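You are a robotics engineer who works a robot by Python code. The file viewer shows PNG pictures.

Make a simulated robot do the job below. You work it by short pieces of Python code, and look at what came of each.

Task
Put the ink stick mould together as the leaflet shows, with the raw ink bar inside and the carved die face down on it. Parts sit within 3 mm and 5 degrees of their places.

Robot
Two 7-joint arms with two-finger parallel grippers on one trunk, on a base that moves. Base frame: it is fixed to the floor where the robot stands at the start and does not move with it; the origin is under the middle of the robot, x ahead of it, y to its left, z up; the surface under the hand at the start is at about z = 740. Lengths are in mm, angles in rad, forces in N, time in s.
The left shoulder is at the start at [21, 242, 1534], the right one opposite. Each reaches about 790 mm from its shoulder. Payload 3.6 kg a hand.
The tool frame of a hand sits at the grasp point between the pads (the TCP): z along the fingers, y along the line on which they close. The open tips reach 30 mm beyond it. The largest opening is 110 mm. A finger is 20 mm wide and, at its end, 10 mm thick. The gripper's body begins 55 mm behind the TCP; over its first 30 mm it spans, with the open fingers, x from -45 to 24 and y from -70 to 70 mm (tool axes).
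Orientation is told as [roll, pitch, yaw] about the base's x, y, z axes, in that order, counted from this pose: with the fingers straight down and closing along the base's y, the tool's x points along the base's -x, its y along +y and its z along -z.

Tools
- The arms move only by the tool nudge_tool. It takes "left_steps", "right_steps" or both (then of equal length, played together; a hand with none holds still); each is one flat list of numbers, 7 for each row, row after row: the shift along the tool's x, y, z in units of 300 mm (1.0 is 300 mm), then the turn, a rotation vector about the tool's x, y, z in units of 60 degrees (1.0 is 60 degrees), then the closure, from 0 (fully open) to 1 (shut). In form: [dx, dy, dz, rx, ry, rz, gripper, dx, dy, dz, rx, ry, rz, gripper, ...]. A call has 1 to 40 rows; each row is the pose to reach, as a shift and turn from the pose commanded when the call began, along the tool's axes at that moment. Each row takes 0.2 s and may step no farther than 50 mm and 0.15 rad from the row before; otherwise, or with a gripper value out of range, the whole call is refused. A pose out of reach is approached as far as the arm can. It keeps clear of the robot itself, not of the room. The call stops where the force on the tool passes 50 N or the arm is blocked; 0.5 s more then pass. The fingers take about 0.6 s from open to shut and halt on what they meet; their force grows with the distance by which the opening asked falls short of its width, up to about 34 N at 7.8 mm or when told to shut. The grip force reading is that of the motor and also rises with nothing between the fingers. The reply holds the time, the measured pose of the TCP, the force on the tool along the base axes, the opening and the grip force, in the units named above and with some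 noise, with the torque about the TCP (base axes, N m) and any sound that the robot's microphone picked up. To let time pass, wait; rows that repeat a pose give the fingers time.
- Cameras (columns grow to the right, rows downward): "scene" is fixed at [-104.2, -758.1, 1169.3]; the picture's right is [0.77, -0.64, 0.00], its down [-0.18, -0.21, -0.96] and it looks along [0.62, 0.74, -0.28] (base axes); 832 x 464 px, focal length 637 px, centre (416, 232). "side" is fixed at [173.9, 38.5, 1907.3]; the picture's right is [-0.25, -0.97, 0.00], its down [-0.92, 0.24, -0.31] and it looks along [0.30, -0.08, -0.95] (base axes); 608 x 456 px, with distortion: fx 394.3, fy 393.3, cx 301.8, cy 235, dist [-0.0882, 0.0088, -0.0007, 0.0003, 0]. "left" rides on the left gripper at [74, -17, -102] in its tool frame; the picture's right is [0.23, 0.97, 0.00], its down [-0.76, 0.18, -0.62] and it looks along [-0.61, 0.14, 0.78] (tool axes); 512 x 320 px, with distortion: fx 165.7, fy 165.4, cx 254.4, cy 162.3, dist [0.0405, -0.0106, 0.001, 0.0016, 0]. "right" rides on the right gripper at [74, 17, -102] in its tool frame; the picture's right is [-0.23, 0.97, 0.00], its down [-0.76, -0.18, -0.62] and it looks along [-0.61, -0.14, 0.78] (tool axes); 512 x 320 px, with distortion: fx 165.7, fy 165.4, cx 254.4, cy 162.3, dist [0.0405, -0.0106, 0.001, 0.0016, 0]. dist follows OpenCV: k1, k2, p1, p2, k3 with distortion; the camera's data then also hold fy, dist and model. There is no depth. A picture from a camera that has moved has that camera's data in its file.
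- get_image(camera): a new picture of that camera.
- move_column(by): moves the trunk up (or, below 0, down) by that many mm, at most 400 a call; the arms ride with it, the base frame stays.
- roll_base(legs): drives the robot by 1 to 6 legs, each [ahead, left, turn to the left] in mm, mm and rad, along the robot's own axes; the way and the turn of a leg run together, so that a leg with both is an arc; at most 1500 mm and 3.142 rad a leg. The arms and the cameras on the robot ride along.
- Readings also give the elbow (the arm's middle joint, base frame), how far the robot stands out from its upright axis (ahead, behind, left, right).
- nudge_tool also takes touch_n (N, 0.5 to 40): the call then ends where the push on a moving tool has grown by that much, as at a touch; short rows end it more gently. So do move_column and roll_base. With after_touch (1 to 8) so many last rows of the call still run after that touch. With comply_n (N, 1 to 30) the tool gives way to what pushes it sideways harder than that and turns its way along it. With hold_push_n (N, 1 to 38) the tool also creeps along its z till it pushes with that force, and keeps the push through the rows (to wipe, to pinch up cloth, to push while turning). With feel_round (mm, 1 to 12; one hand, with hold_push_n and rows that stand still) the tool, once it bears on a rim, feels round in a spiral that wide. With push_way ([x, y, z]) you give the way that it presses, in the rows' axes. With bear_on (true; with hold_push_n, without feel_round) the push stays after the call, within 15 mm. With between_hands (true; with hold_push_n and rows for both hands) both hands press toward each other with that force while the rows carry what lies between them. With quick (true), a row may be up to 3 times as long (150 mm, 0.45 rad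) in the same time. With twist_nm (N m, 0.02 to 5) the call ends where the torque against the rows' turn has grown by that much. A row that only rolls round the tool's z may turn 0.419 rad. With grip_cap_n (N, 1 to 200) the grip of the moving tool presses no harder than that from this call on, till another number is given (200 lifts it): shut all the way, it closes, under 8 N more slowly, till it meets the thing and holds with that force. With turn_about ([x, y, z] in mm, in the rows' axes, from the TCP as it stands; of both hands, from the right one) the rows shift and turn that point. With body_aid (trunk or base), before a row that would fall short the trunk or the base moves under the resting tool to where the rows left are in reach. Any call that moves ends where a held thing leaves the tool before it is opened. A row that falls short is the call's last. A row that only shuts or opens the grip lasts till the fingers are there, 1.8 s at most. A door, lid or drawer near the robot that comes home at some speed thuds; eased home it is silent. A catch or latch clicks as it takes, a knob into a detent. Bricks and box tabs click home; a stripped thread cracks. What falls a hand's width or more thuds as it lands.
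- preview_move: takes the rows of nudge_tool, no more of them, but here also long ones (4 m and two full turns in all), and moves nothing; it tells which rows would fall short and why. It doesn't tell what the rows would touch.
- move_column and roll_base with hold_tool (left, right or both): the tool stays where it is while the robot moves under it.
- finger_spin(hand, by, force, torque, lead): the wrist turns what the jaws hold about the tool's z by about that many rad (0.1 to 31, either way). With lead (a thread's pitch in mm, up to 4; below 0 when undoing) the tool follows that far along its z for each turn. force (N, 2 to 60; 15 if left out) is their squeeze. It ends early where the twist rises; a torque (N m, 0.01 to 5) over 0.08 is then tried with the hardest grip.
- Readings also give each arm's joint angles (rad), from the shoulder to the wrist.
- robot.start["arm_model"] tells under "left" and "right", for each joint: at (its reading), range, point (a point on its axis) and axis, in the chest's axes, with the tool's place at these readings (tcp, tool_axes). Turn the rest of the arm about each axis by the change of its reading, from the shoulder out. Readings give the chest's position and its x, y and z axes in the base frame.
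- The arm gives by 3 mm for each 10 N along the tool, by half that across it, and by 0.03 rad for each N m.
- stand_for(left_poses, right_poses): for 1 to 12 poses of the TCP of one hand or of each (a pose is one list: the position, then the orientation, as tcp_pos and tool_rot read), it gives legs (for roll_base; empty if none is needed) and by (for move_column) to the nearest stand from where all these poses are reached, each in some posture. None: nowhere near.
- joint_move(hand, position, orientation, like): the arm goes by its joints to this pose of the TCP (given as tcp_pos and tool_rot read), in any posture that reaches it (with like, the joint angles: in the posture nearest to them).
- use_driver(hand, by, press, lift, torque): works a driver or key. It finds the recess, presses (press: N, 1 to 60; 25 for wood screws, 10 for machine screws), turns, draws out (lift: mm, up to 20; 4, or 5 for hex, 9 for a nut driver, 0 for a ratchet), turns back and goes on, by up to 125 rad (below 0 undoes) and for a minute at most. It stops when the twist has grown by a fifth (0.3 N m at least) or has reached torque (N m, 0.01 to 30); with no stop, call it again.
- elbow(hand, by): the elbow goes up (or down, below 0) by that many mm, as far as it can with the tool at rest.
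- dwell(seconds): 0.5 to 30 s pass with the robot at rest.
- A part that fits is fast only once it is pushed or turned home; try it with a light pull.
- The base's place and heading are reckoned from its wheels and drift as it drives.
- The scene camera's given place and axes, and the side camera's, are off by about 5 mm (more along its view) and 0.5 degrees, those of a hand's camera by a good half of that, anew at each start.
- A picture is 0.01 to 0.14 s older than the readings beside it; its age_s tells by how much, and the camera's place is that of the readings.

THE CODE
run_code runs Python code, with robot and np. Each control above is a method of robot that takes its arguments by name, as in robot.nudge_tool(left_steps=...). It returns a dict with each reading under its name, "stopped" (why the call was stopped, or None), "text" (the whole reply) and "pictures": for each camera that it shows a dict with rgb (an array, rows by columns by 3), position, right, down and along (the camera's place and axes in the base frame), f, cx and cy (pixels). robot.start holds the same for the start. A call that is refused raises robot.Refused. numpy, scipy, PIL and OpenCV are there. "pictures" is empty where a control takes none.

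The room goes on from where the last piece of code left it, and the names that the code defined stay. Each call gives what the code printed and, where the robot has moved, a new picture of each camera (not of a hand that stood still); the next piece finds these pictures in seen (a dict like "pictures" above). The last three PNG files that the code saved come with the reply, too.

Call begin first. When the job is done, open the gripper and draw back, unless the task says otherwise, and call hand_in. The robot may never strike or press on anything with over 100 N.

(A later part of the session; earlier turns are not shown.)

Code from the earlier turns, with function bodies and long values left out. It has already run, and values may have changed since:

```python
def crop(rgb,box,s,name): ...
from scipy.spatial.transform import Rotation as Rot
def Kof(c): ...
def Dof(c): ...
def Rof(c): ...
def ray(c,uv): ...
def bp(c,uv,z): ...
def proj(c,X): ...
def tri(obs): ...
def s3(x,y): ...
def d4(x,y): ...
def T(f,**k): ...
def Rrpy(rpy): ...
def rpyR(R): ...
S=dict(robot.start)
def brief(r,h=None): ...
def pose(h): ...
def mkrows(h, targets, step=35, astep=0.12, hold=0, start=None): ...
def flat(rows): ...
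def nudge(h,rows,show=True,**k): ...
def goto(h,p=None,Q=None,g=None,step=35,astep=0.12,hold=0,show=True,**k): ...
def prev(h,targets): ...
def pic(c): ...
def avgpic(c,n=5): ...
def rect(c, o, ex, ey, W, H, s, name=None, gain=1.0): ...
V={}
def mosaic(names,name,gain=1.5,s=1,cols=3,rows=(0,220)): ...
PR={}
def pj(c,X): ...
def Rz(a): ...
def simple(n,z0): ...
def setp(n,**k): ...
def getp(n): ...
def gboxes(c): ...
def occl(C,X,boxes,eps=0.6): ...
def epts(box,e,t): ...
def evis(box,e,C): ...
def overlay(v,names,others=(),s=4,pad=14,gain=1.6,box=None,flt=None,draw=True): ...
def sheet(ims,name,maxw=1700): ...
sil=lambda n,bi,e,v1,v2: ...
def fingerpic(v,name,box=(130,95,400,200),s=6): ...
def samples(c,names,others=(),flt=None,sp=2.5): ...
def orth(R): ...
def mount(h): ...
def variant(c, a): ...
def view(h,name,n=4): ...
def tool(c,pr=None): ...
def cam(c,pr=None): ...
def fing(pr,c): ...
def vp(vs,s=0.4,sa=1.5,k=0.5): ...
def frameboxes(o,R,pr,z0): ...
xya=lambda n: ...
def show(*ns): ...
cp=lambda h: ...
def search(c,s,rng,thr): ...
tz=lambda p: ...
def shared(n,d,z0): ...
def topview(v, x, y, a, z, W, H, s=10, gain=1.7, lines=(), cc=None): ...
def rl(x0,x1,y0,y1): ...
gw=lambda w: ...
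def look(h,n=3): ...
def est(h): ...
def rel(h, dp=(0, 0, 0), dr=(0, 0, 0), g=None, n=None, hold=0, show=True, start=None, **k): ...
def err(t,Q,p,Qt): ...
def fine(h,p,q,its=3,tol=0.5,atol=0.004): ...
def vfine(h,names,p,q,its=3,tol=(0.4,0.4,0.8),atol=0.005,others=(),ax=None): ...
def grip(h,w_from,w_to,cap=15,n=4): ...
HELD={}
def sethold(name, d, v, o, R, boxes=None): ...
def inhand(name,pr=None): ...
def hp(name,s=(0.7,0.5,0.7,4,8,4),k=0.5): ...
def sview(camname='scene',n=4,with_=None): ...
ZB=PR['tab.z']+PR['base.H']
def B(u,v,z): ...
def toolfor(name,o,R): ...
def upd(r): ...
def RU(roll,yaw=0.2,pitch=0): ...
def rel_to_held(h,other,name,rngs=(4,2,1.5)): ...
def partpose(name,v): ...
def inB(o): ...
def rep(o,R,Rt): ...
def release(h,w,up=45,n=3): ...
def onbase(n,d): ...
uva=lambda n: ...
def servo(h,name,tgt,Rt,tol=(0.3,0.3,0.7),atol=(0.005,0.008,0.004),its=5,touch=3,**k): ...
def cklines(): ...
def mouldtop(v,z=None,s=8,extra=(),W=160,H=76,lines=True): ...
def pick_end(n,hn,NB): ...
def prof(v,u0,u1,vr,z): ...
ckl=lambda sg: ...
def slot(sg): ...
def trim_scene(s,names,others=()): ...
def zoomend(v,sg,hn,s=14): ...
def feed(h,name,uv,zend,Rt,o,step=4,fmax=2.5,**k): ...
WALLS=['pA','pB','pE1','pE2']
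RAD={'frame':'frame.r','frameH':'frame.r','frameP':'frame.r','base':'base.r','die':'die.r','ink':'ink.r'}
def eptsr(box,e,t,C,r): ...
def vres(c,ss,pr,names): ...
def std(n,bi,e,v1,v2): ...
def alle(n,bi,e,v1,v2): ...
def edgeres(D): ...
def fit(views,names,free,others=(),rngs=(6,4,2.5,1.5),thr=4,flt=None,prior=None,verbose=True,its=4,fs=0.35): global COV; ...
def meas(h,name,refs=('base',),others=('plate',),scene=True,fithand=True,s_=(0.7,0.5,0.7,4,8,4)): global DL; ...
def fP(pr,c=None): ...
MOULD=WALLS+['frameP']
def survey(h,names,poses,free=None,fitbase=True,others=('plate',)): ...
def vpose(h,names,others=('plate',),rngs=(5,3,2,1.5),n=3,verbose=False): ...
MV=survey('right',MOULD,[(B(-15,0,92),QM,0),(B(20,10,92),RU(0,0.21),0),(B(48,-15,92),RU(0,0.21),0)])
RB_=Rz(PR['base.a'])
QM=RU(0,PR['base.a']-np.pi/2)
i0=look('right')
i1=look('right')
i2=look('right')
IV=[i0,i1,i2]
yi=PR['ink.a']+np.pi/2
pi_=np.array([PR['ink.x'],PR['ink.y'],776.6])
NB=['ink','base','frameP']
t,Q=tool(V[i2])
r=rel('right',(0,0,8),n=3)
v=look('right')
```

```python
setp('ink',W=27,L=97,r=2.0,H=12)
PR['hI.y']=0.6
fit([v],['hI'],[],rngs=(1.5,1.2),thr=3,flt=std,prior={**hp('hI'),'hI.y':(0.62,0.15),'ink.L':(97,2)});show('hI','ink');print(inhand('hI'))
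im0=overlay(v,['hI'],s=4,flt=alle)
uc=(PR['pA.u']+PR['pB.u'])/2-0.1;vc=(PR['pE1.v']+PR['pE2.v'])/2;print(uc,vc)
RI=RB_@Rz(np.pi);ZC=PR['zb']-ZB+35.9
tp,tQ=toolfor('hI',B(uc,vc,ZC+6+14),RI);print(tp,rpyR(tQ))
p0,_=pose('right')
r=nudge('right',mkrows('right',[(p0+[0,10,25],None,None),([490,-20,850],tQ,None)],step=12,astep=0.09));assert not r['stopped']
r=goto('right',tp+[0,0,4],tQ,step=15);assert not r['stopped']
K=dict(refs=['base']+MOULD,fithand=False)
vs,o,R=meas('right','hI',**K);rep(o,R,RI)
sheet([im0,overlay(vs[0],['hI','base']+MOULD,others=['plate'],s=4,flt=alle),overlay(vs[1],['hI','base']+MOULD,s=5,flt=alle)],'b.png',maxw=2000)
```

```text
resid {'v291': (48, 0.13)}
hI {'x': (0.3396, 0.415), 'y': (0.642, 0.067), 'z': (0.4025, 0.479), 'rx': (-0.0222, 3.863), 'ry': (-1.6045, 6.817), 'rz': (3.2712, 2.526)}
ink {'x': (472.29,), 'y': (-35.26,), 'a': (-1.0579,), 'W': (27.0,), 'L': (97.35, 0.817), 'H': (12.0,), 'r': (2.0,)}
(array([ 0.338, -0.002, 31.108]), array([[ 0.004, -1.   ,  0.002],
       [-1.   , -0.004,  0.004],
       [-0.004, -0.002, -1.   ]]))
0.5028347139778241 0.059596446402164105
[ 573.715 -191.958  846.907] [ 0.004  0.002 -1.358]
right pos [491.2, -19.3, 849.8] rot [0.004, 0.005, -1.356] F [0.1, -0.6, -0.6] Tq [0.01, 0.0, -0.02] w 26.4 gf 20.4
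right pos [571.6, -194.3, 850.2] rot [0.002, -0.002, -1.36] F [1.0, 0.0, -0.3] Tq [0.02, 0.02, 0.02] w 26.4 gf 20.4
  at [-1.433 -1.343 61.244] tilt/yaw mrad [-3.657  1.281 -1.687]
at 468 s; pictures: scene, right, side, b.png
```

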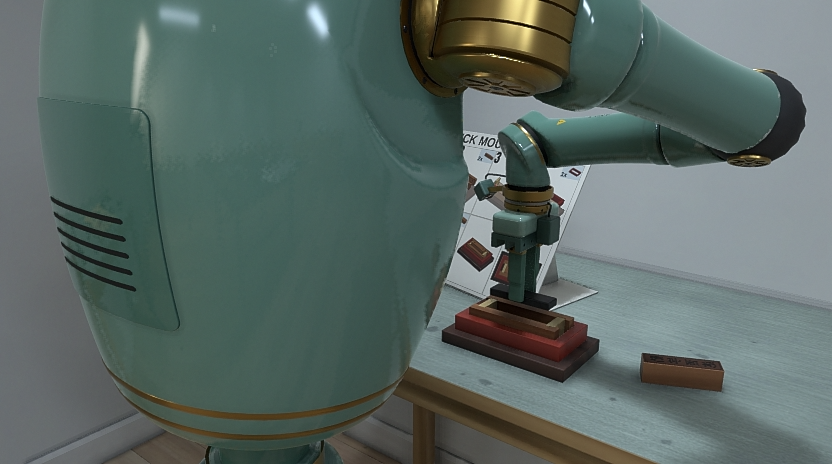

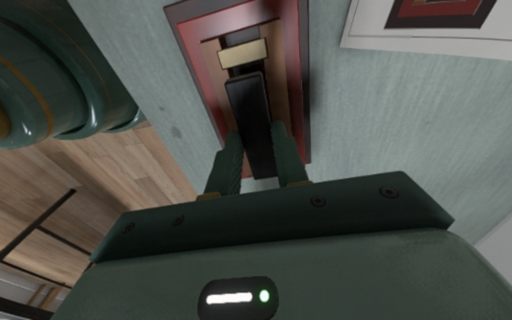

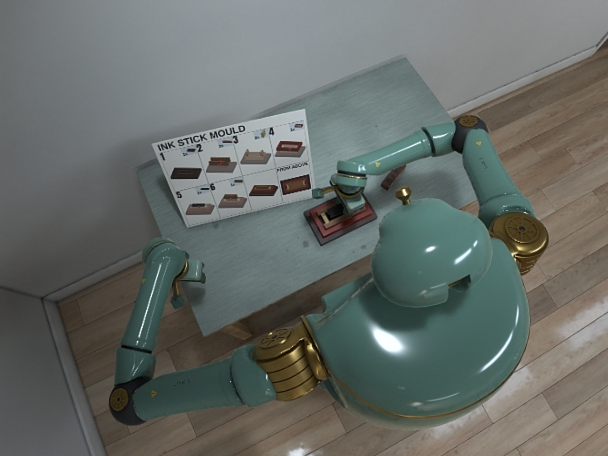

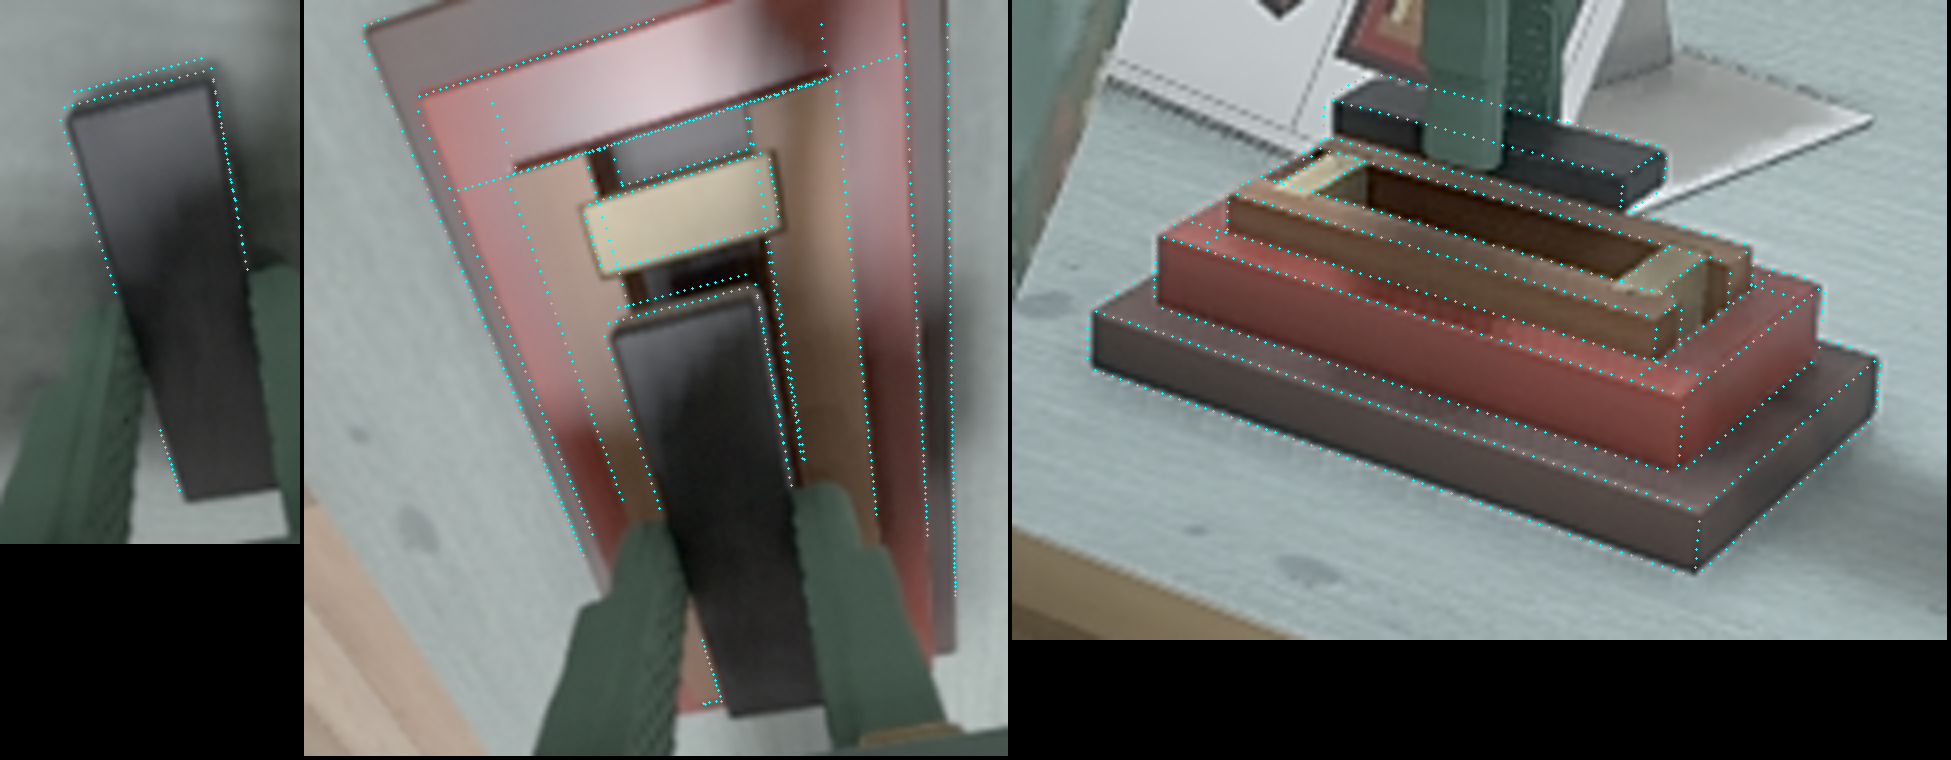

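```python
K=dict(refs=['base']+MOULD,s_=(0.5,0.1,0.4,3,4,3))
o_,R_=inhand('hI');HELD['hI']=(o_,R_,'right')
for k in('x','y','z','rx','ry','rz'): PR['hI.'+k]=0.
vs,o,R=servo('right','hI',(0.4,0,ZC+6+2.5),RI,tol=(0.6,0.6,1.2),atol=(0.008,0.01,0.007),its=4,**K);show('hI')
vs,o,R=servo('right','hI',(0.4,0,ZC+0.1),RI,tol=(0.45,0.45,0.6),atol=(0.008,0.01,0.007),its=6,touch=None,**K);print(S['right_mean force'],ZC)
sheet([overlay(vs[0],['hI','base']+MOULD,others=['plate'],s=4,flt=alle),overlay(vs[1],['hI','base']+MOULD,s=5,flt=alle)],'b.png',maxw=2000)
```

```text
at [-1.383 -2.183 61.392] tilt/yaw mrad [-3.946  1.098 -4.092]
  at [ 0.83   0.234 44.003] tilt/yaw mrad [-3.376  1.415 -2.739]
hI {'x': (-1.0606, 0.098), 'y': (0.0818, 0.077), 'z': (-0.2933, 0.226), 'rx': (-0.328, 2.914), 'ry': (1.1748, 3.241), 'rz': (1.8801, 2.195)}
  at [ 0.86   0.212 44.067] tilt/yaw mrad [-3.396  1.346 -2.948]
  at [ 1.36   1.746 36.905] tilt/yaw mrad [-5.673 -0.13  -4.305]
  at [ 0.675 -1.88  36.128] tilt/yaw mrad [-2.887  0.68  -3.804]
  at [ 0.679  1.56  36.457] tilt/yaw mrad [-5.68   1.562 -2.434]
  at [ 0.92   1.397 35.837] tilt/yaw mrad [-5.292  1.171 -3.144]
  at [-0.506  1.487 35.879] tilt/yaw mrad [-3.357  2.67  -2.048]
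  at [-0.432  1.376 35.977] tilt/yaw mrad [-1.018  2.75  -2.835]
[-0.14, 0.04, 1.58] 36.055773943387656
at 477 s; pictures: scene, right, side, b.png
```

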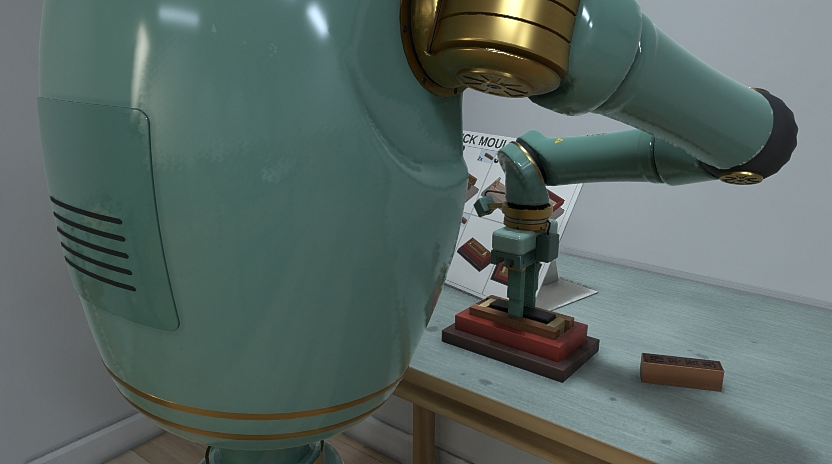

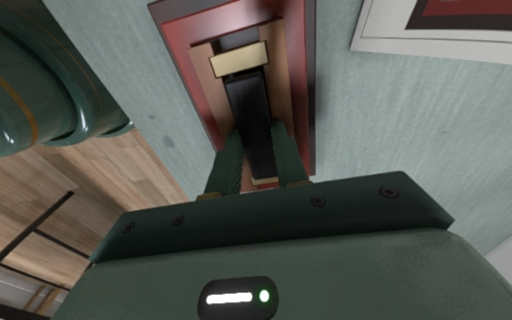

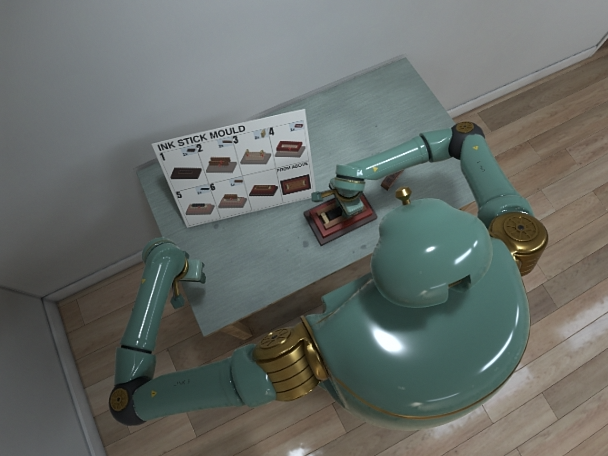

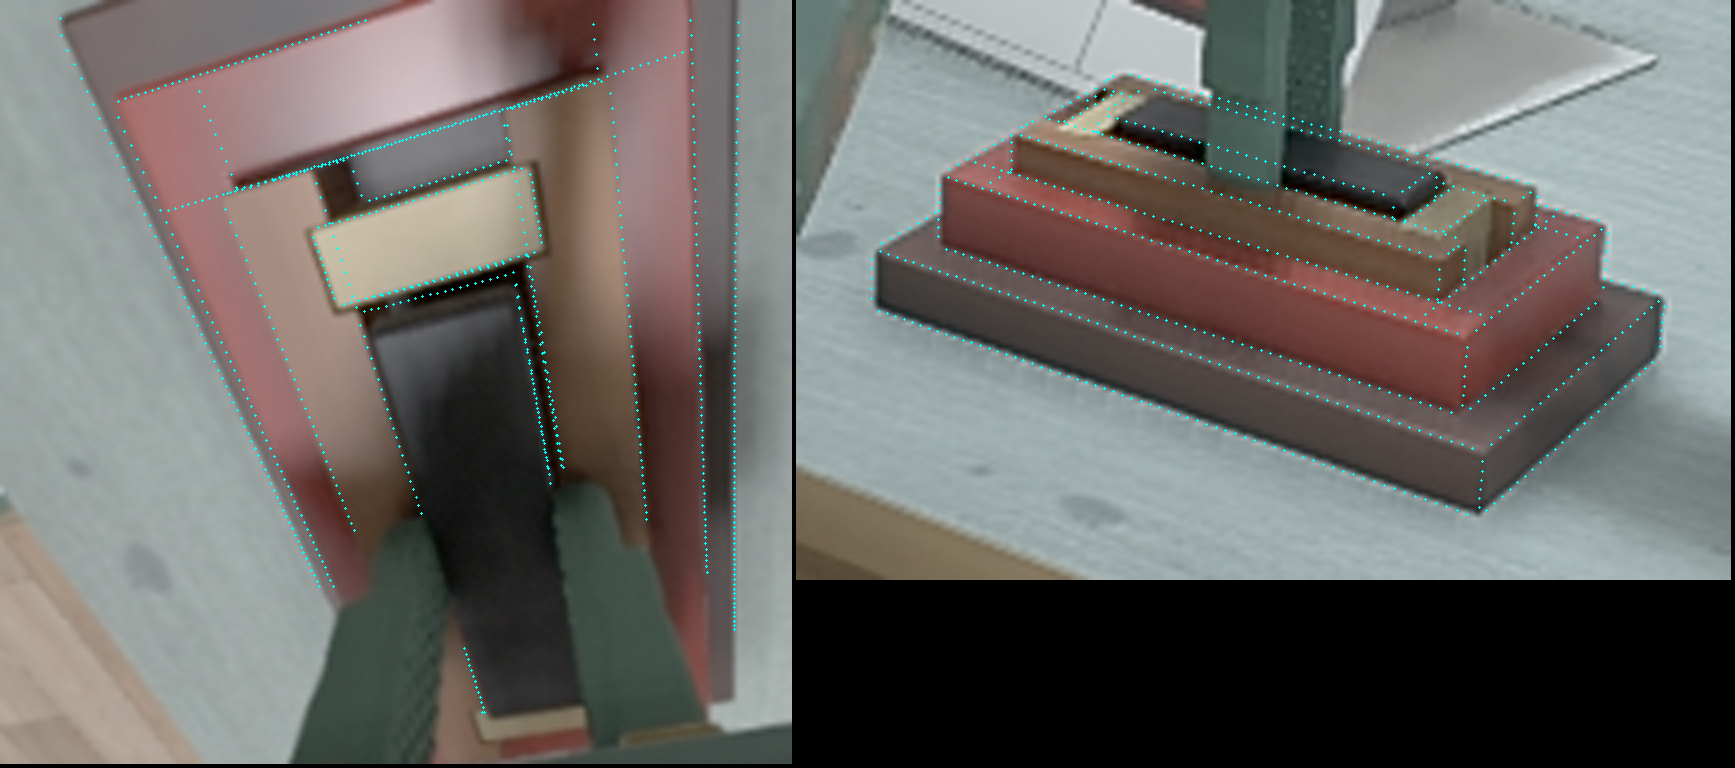

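```python
show('hI')
for k,a in zip(('x','y','z','rx','ry','rz'),(-0.8,0.05,-0.3,0,0,1)): PR['hI.'+k]=a
def meas2(h,name,refs):
    v=look(h);s=sview(with_=v)
    fit([v],list(refs),[],others=['plate',name],rngs=(5,3.5,2.5,1.5),thr=3.5,flt=std,prior=vp([v],1.5,2.5),verbose=False,its=3)
    return [v,s],*partpose(name,v)
for i in range(6):
    vs,o,R=meas2('right','hI',['base']+MOULD);rep(o,R,RI);F=S['right_mean force'];print(F)
    e=np.array([0.4,0,ZC+0.9])-inB(o)
    if (np.abs(e)<(0.5,0.5,0.6)).all() and F[2]<0.5: break
    if i<5: rel('right',RB_@(e*[0.7,0.7,1]),show=False)
sheet([overlay(vs[0],['hI','base']+MOULD,others=['plate'],s=4,flt=alle),overlay(vs[1],['hI','base']+MOULD,s=5,flt=alle)],'b.png',maxw=2000)
```

```text
hI {'x': (1.937, 0.117), 'y': (0.0226, 0.082), 'z': (-0.5159, 0.276), 'rx': (-0.4941, 2.938), 'ry': (1.0585, 3.672), 'rz': (0.6427, 2.373)}
  at [-0.349 -1.348 35.627] tilt/yaw mrad [-1.978  2.998 -2.805]
[-0.2, -0.45, 1.2]
  at [ 0.882 -0.508 36.03 ] tilt/yaw mrad [-4.031  2.423 -2.5  ]
[-0.36, -0.18, -0.62]
  at [ 0.619  0.358 37.412] tilt/yaw mrad [-4.545  2.691 -2.877]
[0.28, -0.14, -0.23]
at 480 s; pictures: scene, side, b.png
```

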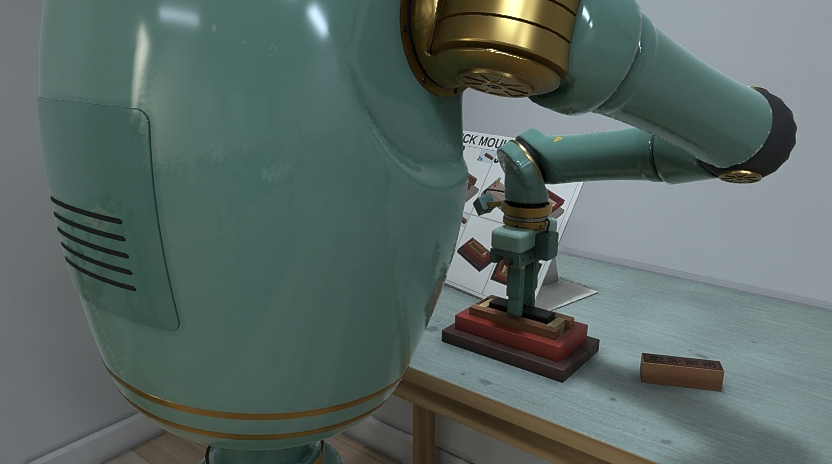

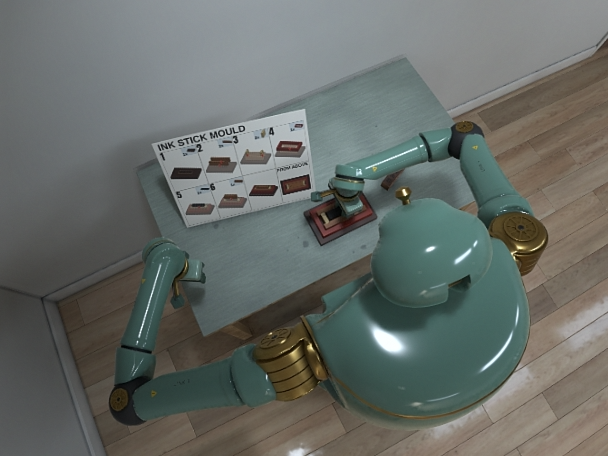

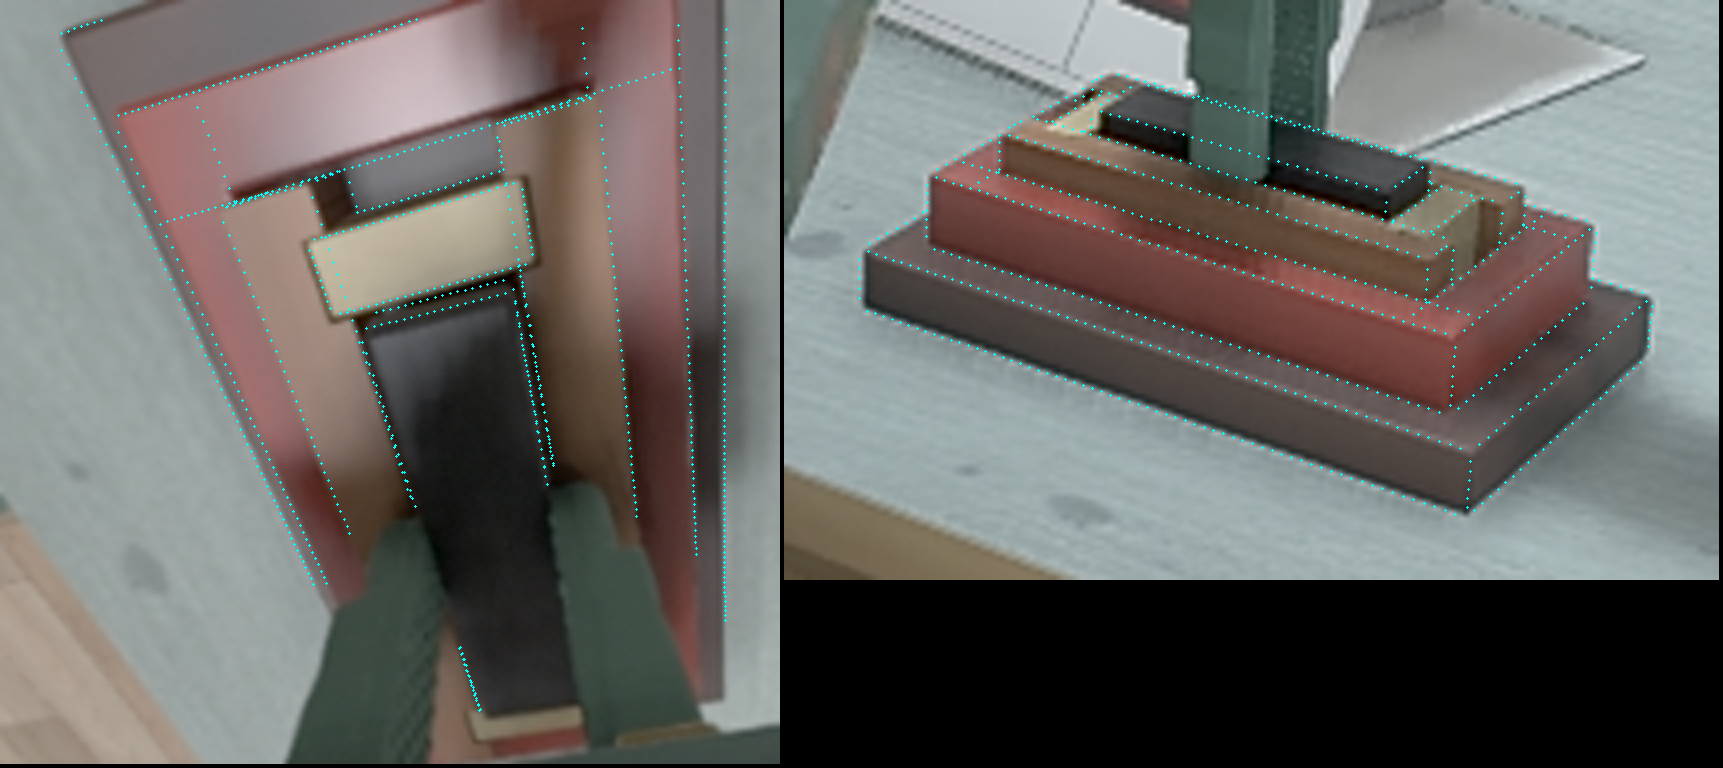

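```python
r=nudge('right',[[0,0,0,0,0,0,gw(38)]]*4);print(r['text'][-300:])
r=rel('right',(0,0,30),n=3,touch_n=4)
setp('pI',u=0.5,v=0.3,a=0,z=6);onbase('pI','ink');RAD['pI']='ink.r'
MV=survey('right',MOULD,[(B(-15,-40,92),QM,0),(B(60,-15,92),RU(0,0.21),0),(B(72,10,100),RU(0,0.21),0)],others=['plate','pI'])
def brighten(im,g=1.5): return (255*(im/255.)**(1/g)).astype(np.uint8)
sheet([brighten(mouldtop(x,z=PR['zb']+18,W=130,H=60,s=10,lines=False,extra=rl(-13.5,13.5,-48.5,48.5))) for x in MV[1:]],'b.png')
```

```text
right pos [573.1, -192.7, 827.3] rot [0.001, 0.001, -1.359] F [0.2, -0.7, -0.1] Tq [0.02, -0.05, -0.02] w 38.1 gf 0.1
 about the tool's z of: [3.84, -2.793]
trunk travel left (down, up): [-307.0, 456.0]
robot x, y, heading: [161.1, -194.1, 0.204]
stands out: [463.0, 304.0, 611.0, 419.0]
chest position: [209.8, -180.0, 1193.9]
chest axes: [[0.97, 0.1974, -0.1419], [-0.1994, 0.9799, -0.0001], [0.139, 0.0284, 0.9899]]
right pos [572.8, -190.7, 857.5] rot [0.003, -0.001, -1.358] F [0.6, 0.1, 0.1] Tq [-0.02, 0.0, -0.03] w 38.1 gf 0.1
resid {'v318': (548, 0.23), 'v319': (521, 0.18), 'v320': (478, 0.18)}
pA {'u': (-23.09, 0.132), 'v': (-0.6096, 0.174), 'a': (-0.0037, 0.002), 'z': (0.0,)}
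pB {'u': (23.53, 0.127), 'v': (-0.3625, 0.133), 'a': (0.002, 0.002), 'z': (0.0,)}
pE1 {'u': (-0.0681, 0.187), 'v': (56.52, 0.155), 'a': (-1.566, 0.01), 'z': (0.0,)}
pE2 {'u': (0.0064, 0.169), 'v': (-57.33, 0.16), 'a': (-1.5732, 0.008), 'z': (0.0,)}
frameP {'u': (-0.0331, 0.144), 'v': (-0.3775, 0.139), 'a': (0.0031, 0.002), 'z': (0.0,)}
base {'x': (573.55, 0.485), 'y': (-190.59, 0.502), 'a': (0.2098, 0.002), 'W': (119.53,), 'L': (199.58,), 'H': (19.53,), 'r': (1.2616,)}
at 489 s; pictures: scene, right, side, b.png
```

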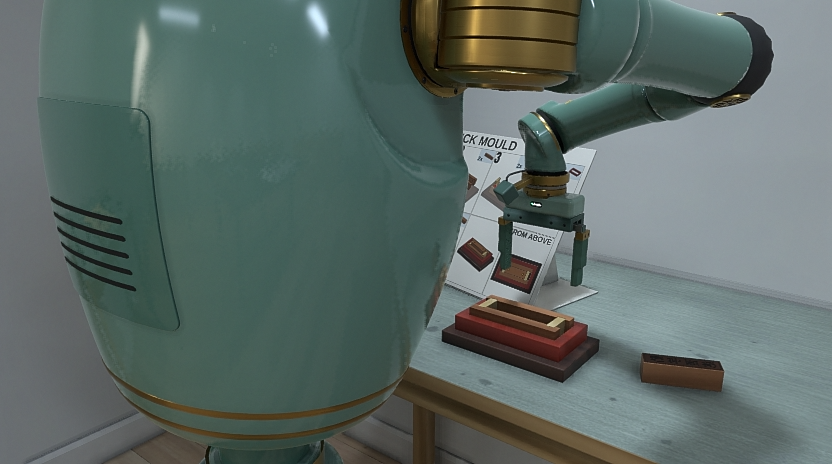

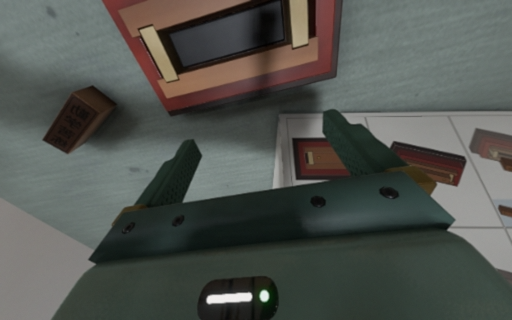

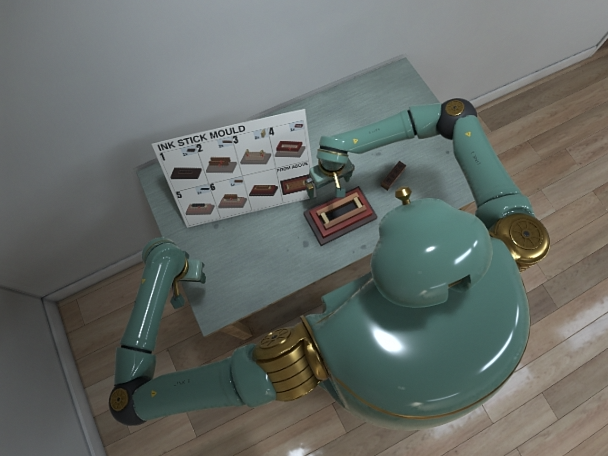

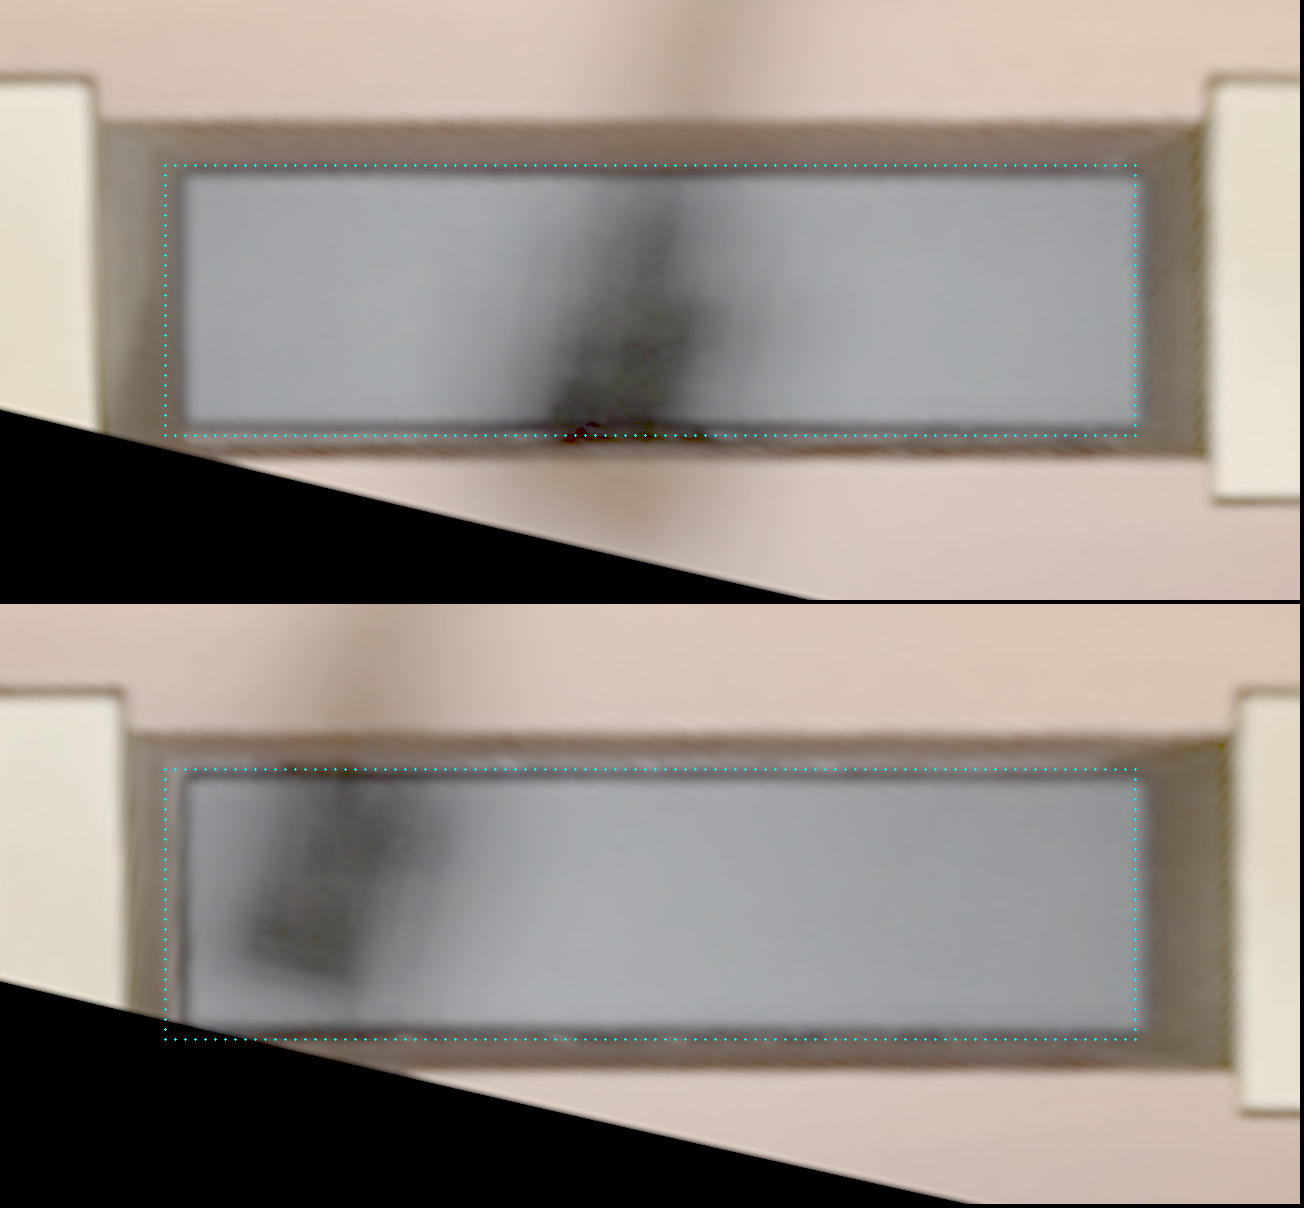

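```python
setp('pI',u=0.1,v=-1.2)
yd=PR['die.a']+np.pi/2;dc=np.array([PR['die.x'],PR['die.y'],755.]);print(yd)
goto('right',[640,-330,870],RU(0,0),gw(48));d0=look('right')
pdz=dc+Rz(yd)@[22,0,28]
goto('right',pdz+[0,0,60],RU(0,yd+0.6));d1=look('right')
goto('right',pdz+[0,0,36],RU(0,yd));d2=look('right')
DV=[d0,d1,d2,'rd0','rd1','rb7','sinit'];PR['die.r']=1.0
fit(DV,['die'],xya('die')+['die.W','die.L','die.H'],rngs=(4,2.5,1.5),thr=5,flt=std,prior={**vp([d0,d1,d2]),'die.r':(1,0.5)});show('die')
sheet([overlay(v,['die'],s=4,flt=alle) for v in DV[:3]],'a.png')
HC=np.array([555,55,878.]);QR=RU(np.pi/2);QL=RU(-np.pi/2)
pR=HC-QR@[22,0,28];pL=HC-QL@[0,0,35]
prev('right',[([570,-330,900],RU(0,0.2)),([570,-60,900],RU(0.5,0.2)),(pR,QR)])
prev('left',[(pL-QL[:,2]*80,QL),(pL,QL)])
```

```text
-0.9383428269459473
right pos [637.2, -329.8, 874.4] rot [0.006, -0.004, 0.001] F [-0.6, -0.1, 0.6] Tq [0.01, -0.03, -0.03] w 48.0 gf 0.0
right pos [676.3, -417.1, 839.6] rot [0.006, 0.009, -0.34] F [-0.6, 0.1, 0.1] Tq [-0.01, 0.02, -0.02] w 48.0 gf 0.0
right pos [672.5, -413.8, 817.9] rot [-0.006, -0.006, -0.942] F [0.0, -1.1, 0.1] Tq [-0.01, -0.02, -0.01] w 48.0 gf 0.0
resid {'v321': (46, 1.19), 'v322': (107, 0.31), 'v323': (115, 0.2), 'rd0': (85, 0.23), 'rd1': (96, 0.34), 'rb7': (64, 0.13), 'sinit': (86, 0.3)}
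die {'x': (660.61, 0.097), 'y': (-397.68, 0.081), 'a': (-2.5101, 0.002), 'W': (28.39, 0.138), 'L': (99.04, 0.192), 'H': (29.32, 0.195), 'r': (0.6634, 0.213)}
12 rows: right hand would fall short: row 12 (row 12: joint 7 at its end (1 is at the shoulder); short by 22.0 mm and 0.244 rad; another posture of the arm reaches the last pose; with body_aid the robot looks for a place from which the rows are in reach)
7 rows: every row is in reach
at 494 s; pictures: scene, right, side, a.png
```

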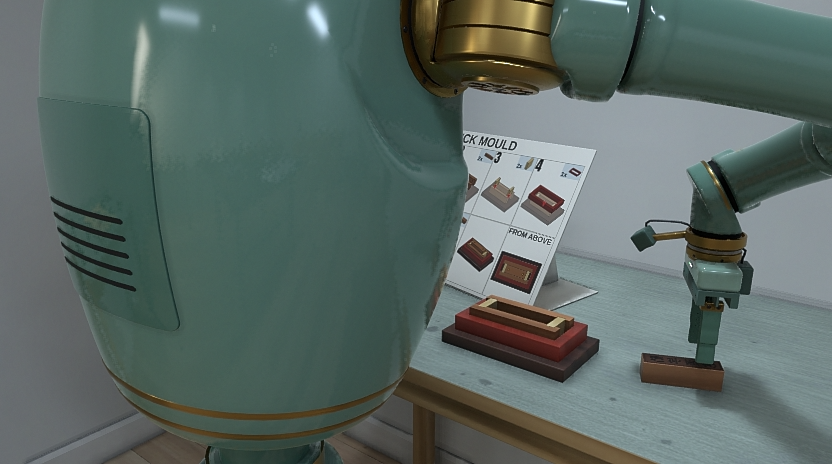

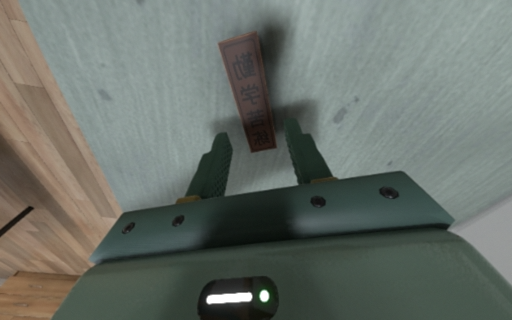

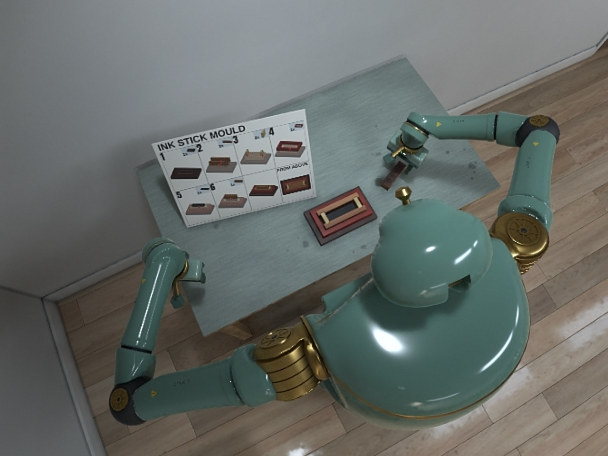

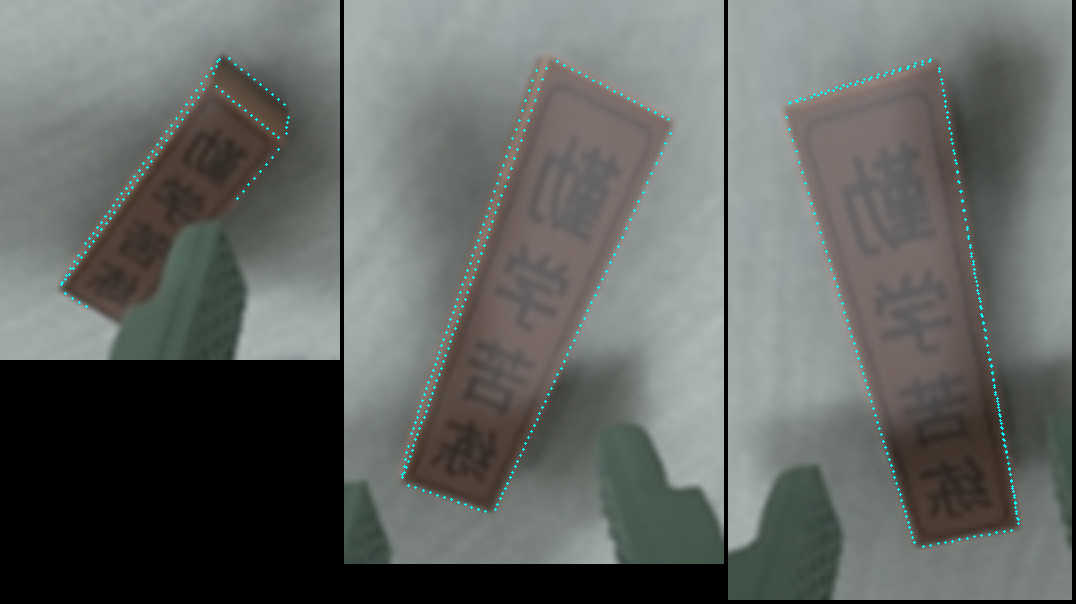

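```python
vax=Rz(0.2)[:,1]
for phi in(0.5,1.0,1.57,-0.5):
    Rp=Rot.from_rotvec(vax*phi).as_matrix();QR=Rp@RU(np.pi/2);QL=Rp@RU(-np.pi/2)
    pR=HC-QR@[22,0,28];pL=HC-QL@[0,0,35];print('phi',phi,'cam dir',QR[:,0])
    prev('right',[([570,-330,900],RU(0,0.2)),([570,-60,900],RU(0.5,0.2)),(pR,QR)])
    prev('left',[(pL-QL[:,2]*80,QL),(pL,QL)])
```

```text
phi 0.5 cam dir [-0.86  -0.174  0.479]
12 rows: every row is in reach
8 rows: every row is in reach
phi 1.0 cam dir [-0.53  -0.107  0.841]
13 rows: every row is in reach
8 rows: every row is in reach
phi 1.57 cam dir [-0.001 -0.     1.   ]
15 rows: every row is in reach
10 rows: left hand would fall short: row 6, 7, 8, 9, 10 (row 6: joint 5 at its end (1 is at the shoulder); short by 14.0 mm and 0.244 rad; another posture of the arm reaches the last pose; with body_aid the robot looks for a place from which the rows are in reach)
phi -0.5 cam dir [-0.86  -0.174 -0.479]
12 rows: right hand would fall short: row 11, 12 (row 11: joint 7 at its end (1 is at the shoulder); short by 7.0 mm and 0.07 rad; another posture of the arm reaches the last pose; with body_aid the robot looks for a place from which the rows are in reach)
7 rows: every row is in reach
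at 494 s; pictures: scene, side
```

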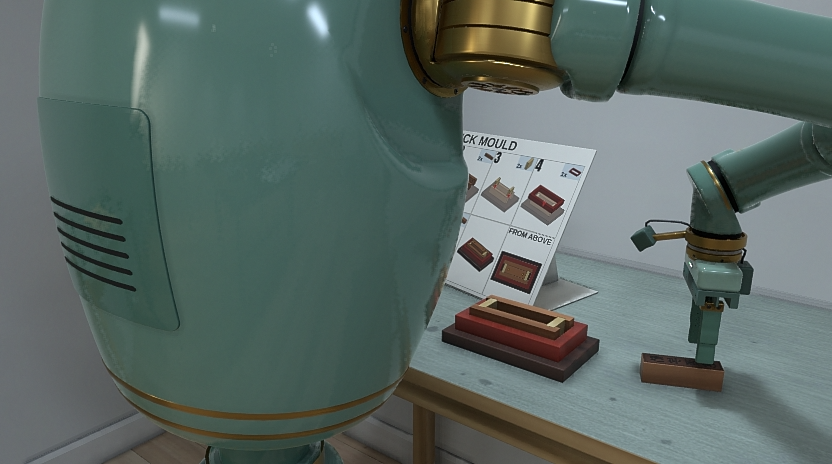

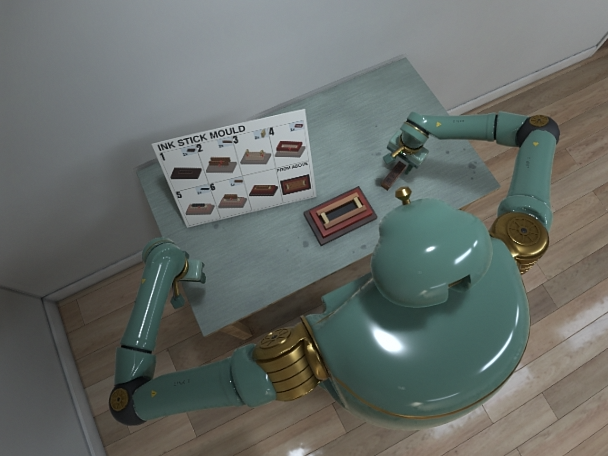

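```python
setp('die',W=28.7,L=99.0,H=29.7,r=0.9)
yd=PR['die.a']+np.pi/2;dc=np.array([PR['die.x'],PR['die.y'],PR['tab.z']+PR['die.H']/2]);pdz=dc+Rz(yd)@[22,0,28]
v,t,Q=vpose('right',['die']);rel('right',pdz+[0,0,1]-t,n=4,touch_n=4)
v=vfine('right',['die'],pdz,RU(0,yd),tol=(1.5,0.7,1.0),its=4,atol=0.008,ax=Rz(yd))
sethold('hD0','die',v,dc,Rz(PR['die.a']));RAD['hD0']='die.r'
r=grip('right',42,32,cap=200);assert 26<r['right_gripper_width']<30
r=rel('right',(0,0,12),n=3);r=rel('right',(0,0,40),n=3)
v=look('right');print(inhand('hD0'));fit([v],['hD0'],[],rngs=(3,1.5),thr=4,flt=std,prior=hp('hD0'));show('hD0');print(inhand('hD0'))
sheet([overlay(v,['hD0','fing'],s=5,flt=alle)],'a.png')
HC=np.array([555,55,890.]);Rp=Rot.from_rotvec(vax*0.7).as_matrix();QR=Rp@RU(np.pi/2);QL=Rp@RU(-np.pi/2)
pR=HC-QR@inhand('hD0')[0]
prev('right',[([590,-340,875],RU(0,0.0)),([570,-40,885],RU(0.3,0.2)),(pR,QR)])
```

```text
right pos [672.9, -415.7, 783.5] rot [-0.006, -0.005, -0.941] F [0.6, -0.5, -0.7] Tq [0.03, 0.02, -0.02] w 48.0 gf 0.1
  err [ 1.576  1.152 -2.351] [ 6.879 -1.586  0.897]
  err [-1.406 -1.401  0.545] [0.754 4.931 1.023]
  err [-0.065 -0.317 -0.001] [-4.605 -2.503  0.89 ]
right pos [673.7, -415.1, 781.9] rot [-0.001, 0.008, -0.941] F [0.4, 0.3, 1.7] Tq [0.04, 0.01, 0.03] w 28.1 gf 33.8
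right pos [673.5, -416.1, 794.4] rot [-0.002, 0.008, -0.941] F [-0.8, 0.3, -0.6] Tq [0.0, 0.01, 0.03] w 28.1 gf 34.3
right pos [673.4, -415.3, 834.5] rot [0.0, 0.006, -0.94] F [-0.7, -0.8, -1.4] Tq [0.01, 0.02, 0.0] w 28.1 gf 34.3
(array([21.919, -0.357, 28.115]), array([[-0.001, -1.   ,  0.005],
       [-1.   ,  0.001,  0.001],
       [-0.001, -0.005, -1.   ]]))
resid {'v328': (98, 0.1)}
hD0 {'x': (0.3851, 0.089), 'y': (0.3225, 0.106), 'z': (-0.0558, 0.289), 'rx': (1.0948, 3.467), 'ry': (-5.17, 5.524), 'rz': (1.4662, 2.642)}
(array([22.304, -0.034, 28.059]), array([[ 0.001, -1.   ,  0.01 ],
       [-1.   , -0.001,  0.002],
       [-0.002, -0.01 , -1.   ]]))
13 rows: every row is in reach
at 503 s; pictures: scene, right, side, a.png
```

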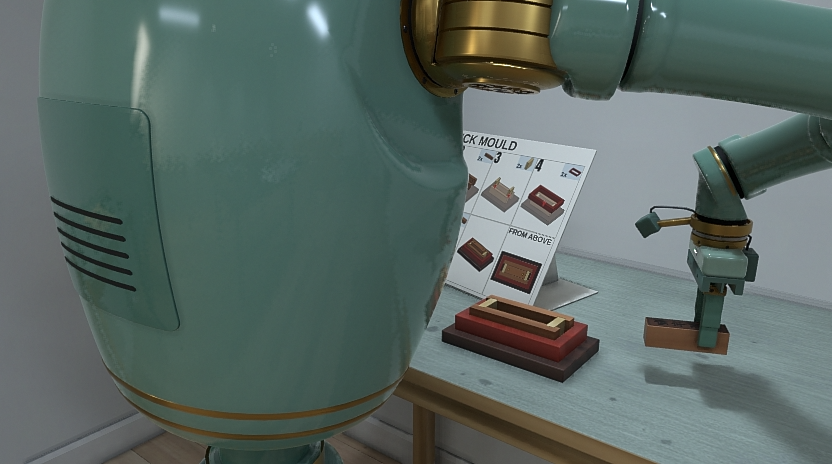

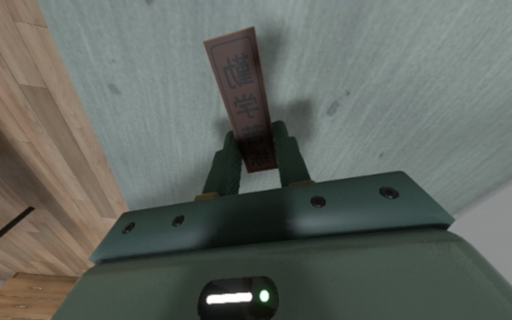

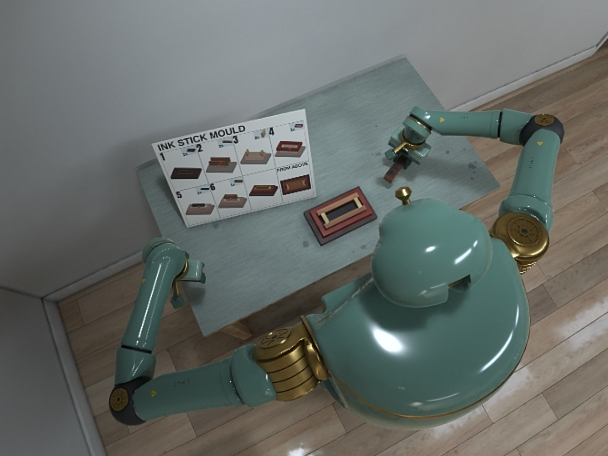

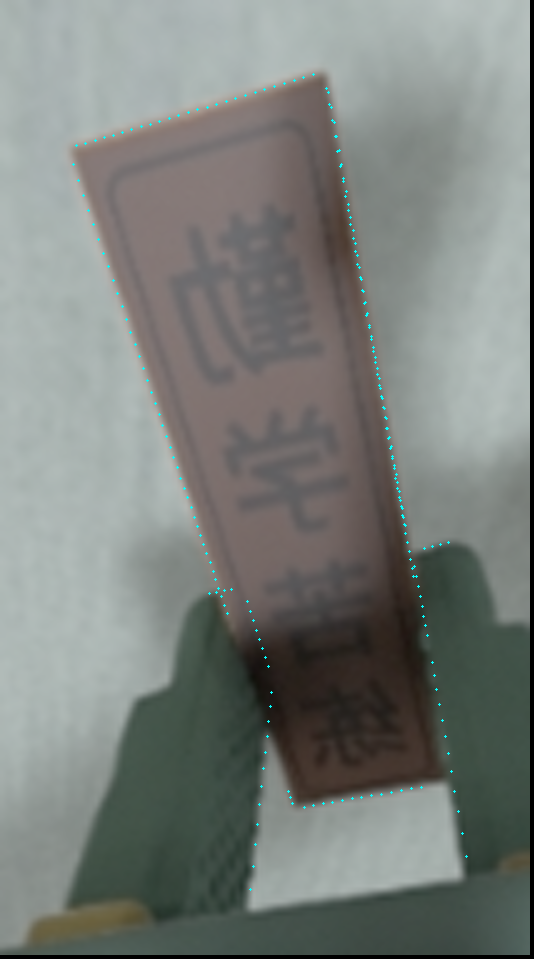

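```python
r=nudge('right',mkrows('right',[([590,-340,875],RU(0,0.0),None),([570,-40,885],RU(0.3,0.2),None)],step=20,astep=0.1));assert not r['stopped'];print(S['right_elbow'])
p0,Q0=pose('right');rv=Rot.from_matrix(Q0.T@QR).as_rotvec()
for f in(0.4,0.7,1.0):
    r=goto('right',p0+(pR-p0)*f,Q0@Rot.from_rotvec(rv*f).as_matrix(),step=15,astep=0.08);assert not r['stopped']
    print(S['right_elbow'],S['right_joint angles'])
    if S['right_elbow'][2]<890: print('elbow low');break
```

```text
right pos [570.7, -40.2, 884.6] rot [0.3, 0.005, 0.197] F [0.9, 0.0, -1.4] Tq [0.02, -0.03, -0.02] w 28.1 gf 34.2
[583.6, -377.6, 1127.4]
right pos [572.6, -9.9, 881.1] rot [0.775, 0.272, 0.084] F [-0.5, 0.2, -0.9] Tq [-0.02, -0.01, -0.01] w 28.1 gf 33.6
[555.6, -421.7, 1043.5] [1.211, 0.293, -1.471, 1.539, -1.817, 0.949, -2.135]
right pos [577.1, 10.1, 878.0] rot [1.134, 0.494, 0.09] F [-0.2, -1.1, -1.0] Tq [-0.01, -0.02, 0.0] w 28.1 gf 34.0
[514.2, -419.7, 980.7] [0.942, 0.265, -1.236, 1.407, -1.496, 0.826, -2.424]
right pos [576.0, 30.8, 876.2] rot [1.574, 0.704, 0.197] F [-0.1, 0.7, -1.2] Tq [0.0, 0.0, 0.0] w 28.1 gf 33.9
[450.8, -389.9, 929.7] [0.681, 0.119, -0.965, 1.22, -1.194, 0.88, -2.815]
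at 514 s; pictures: scene, right, side
```

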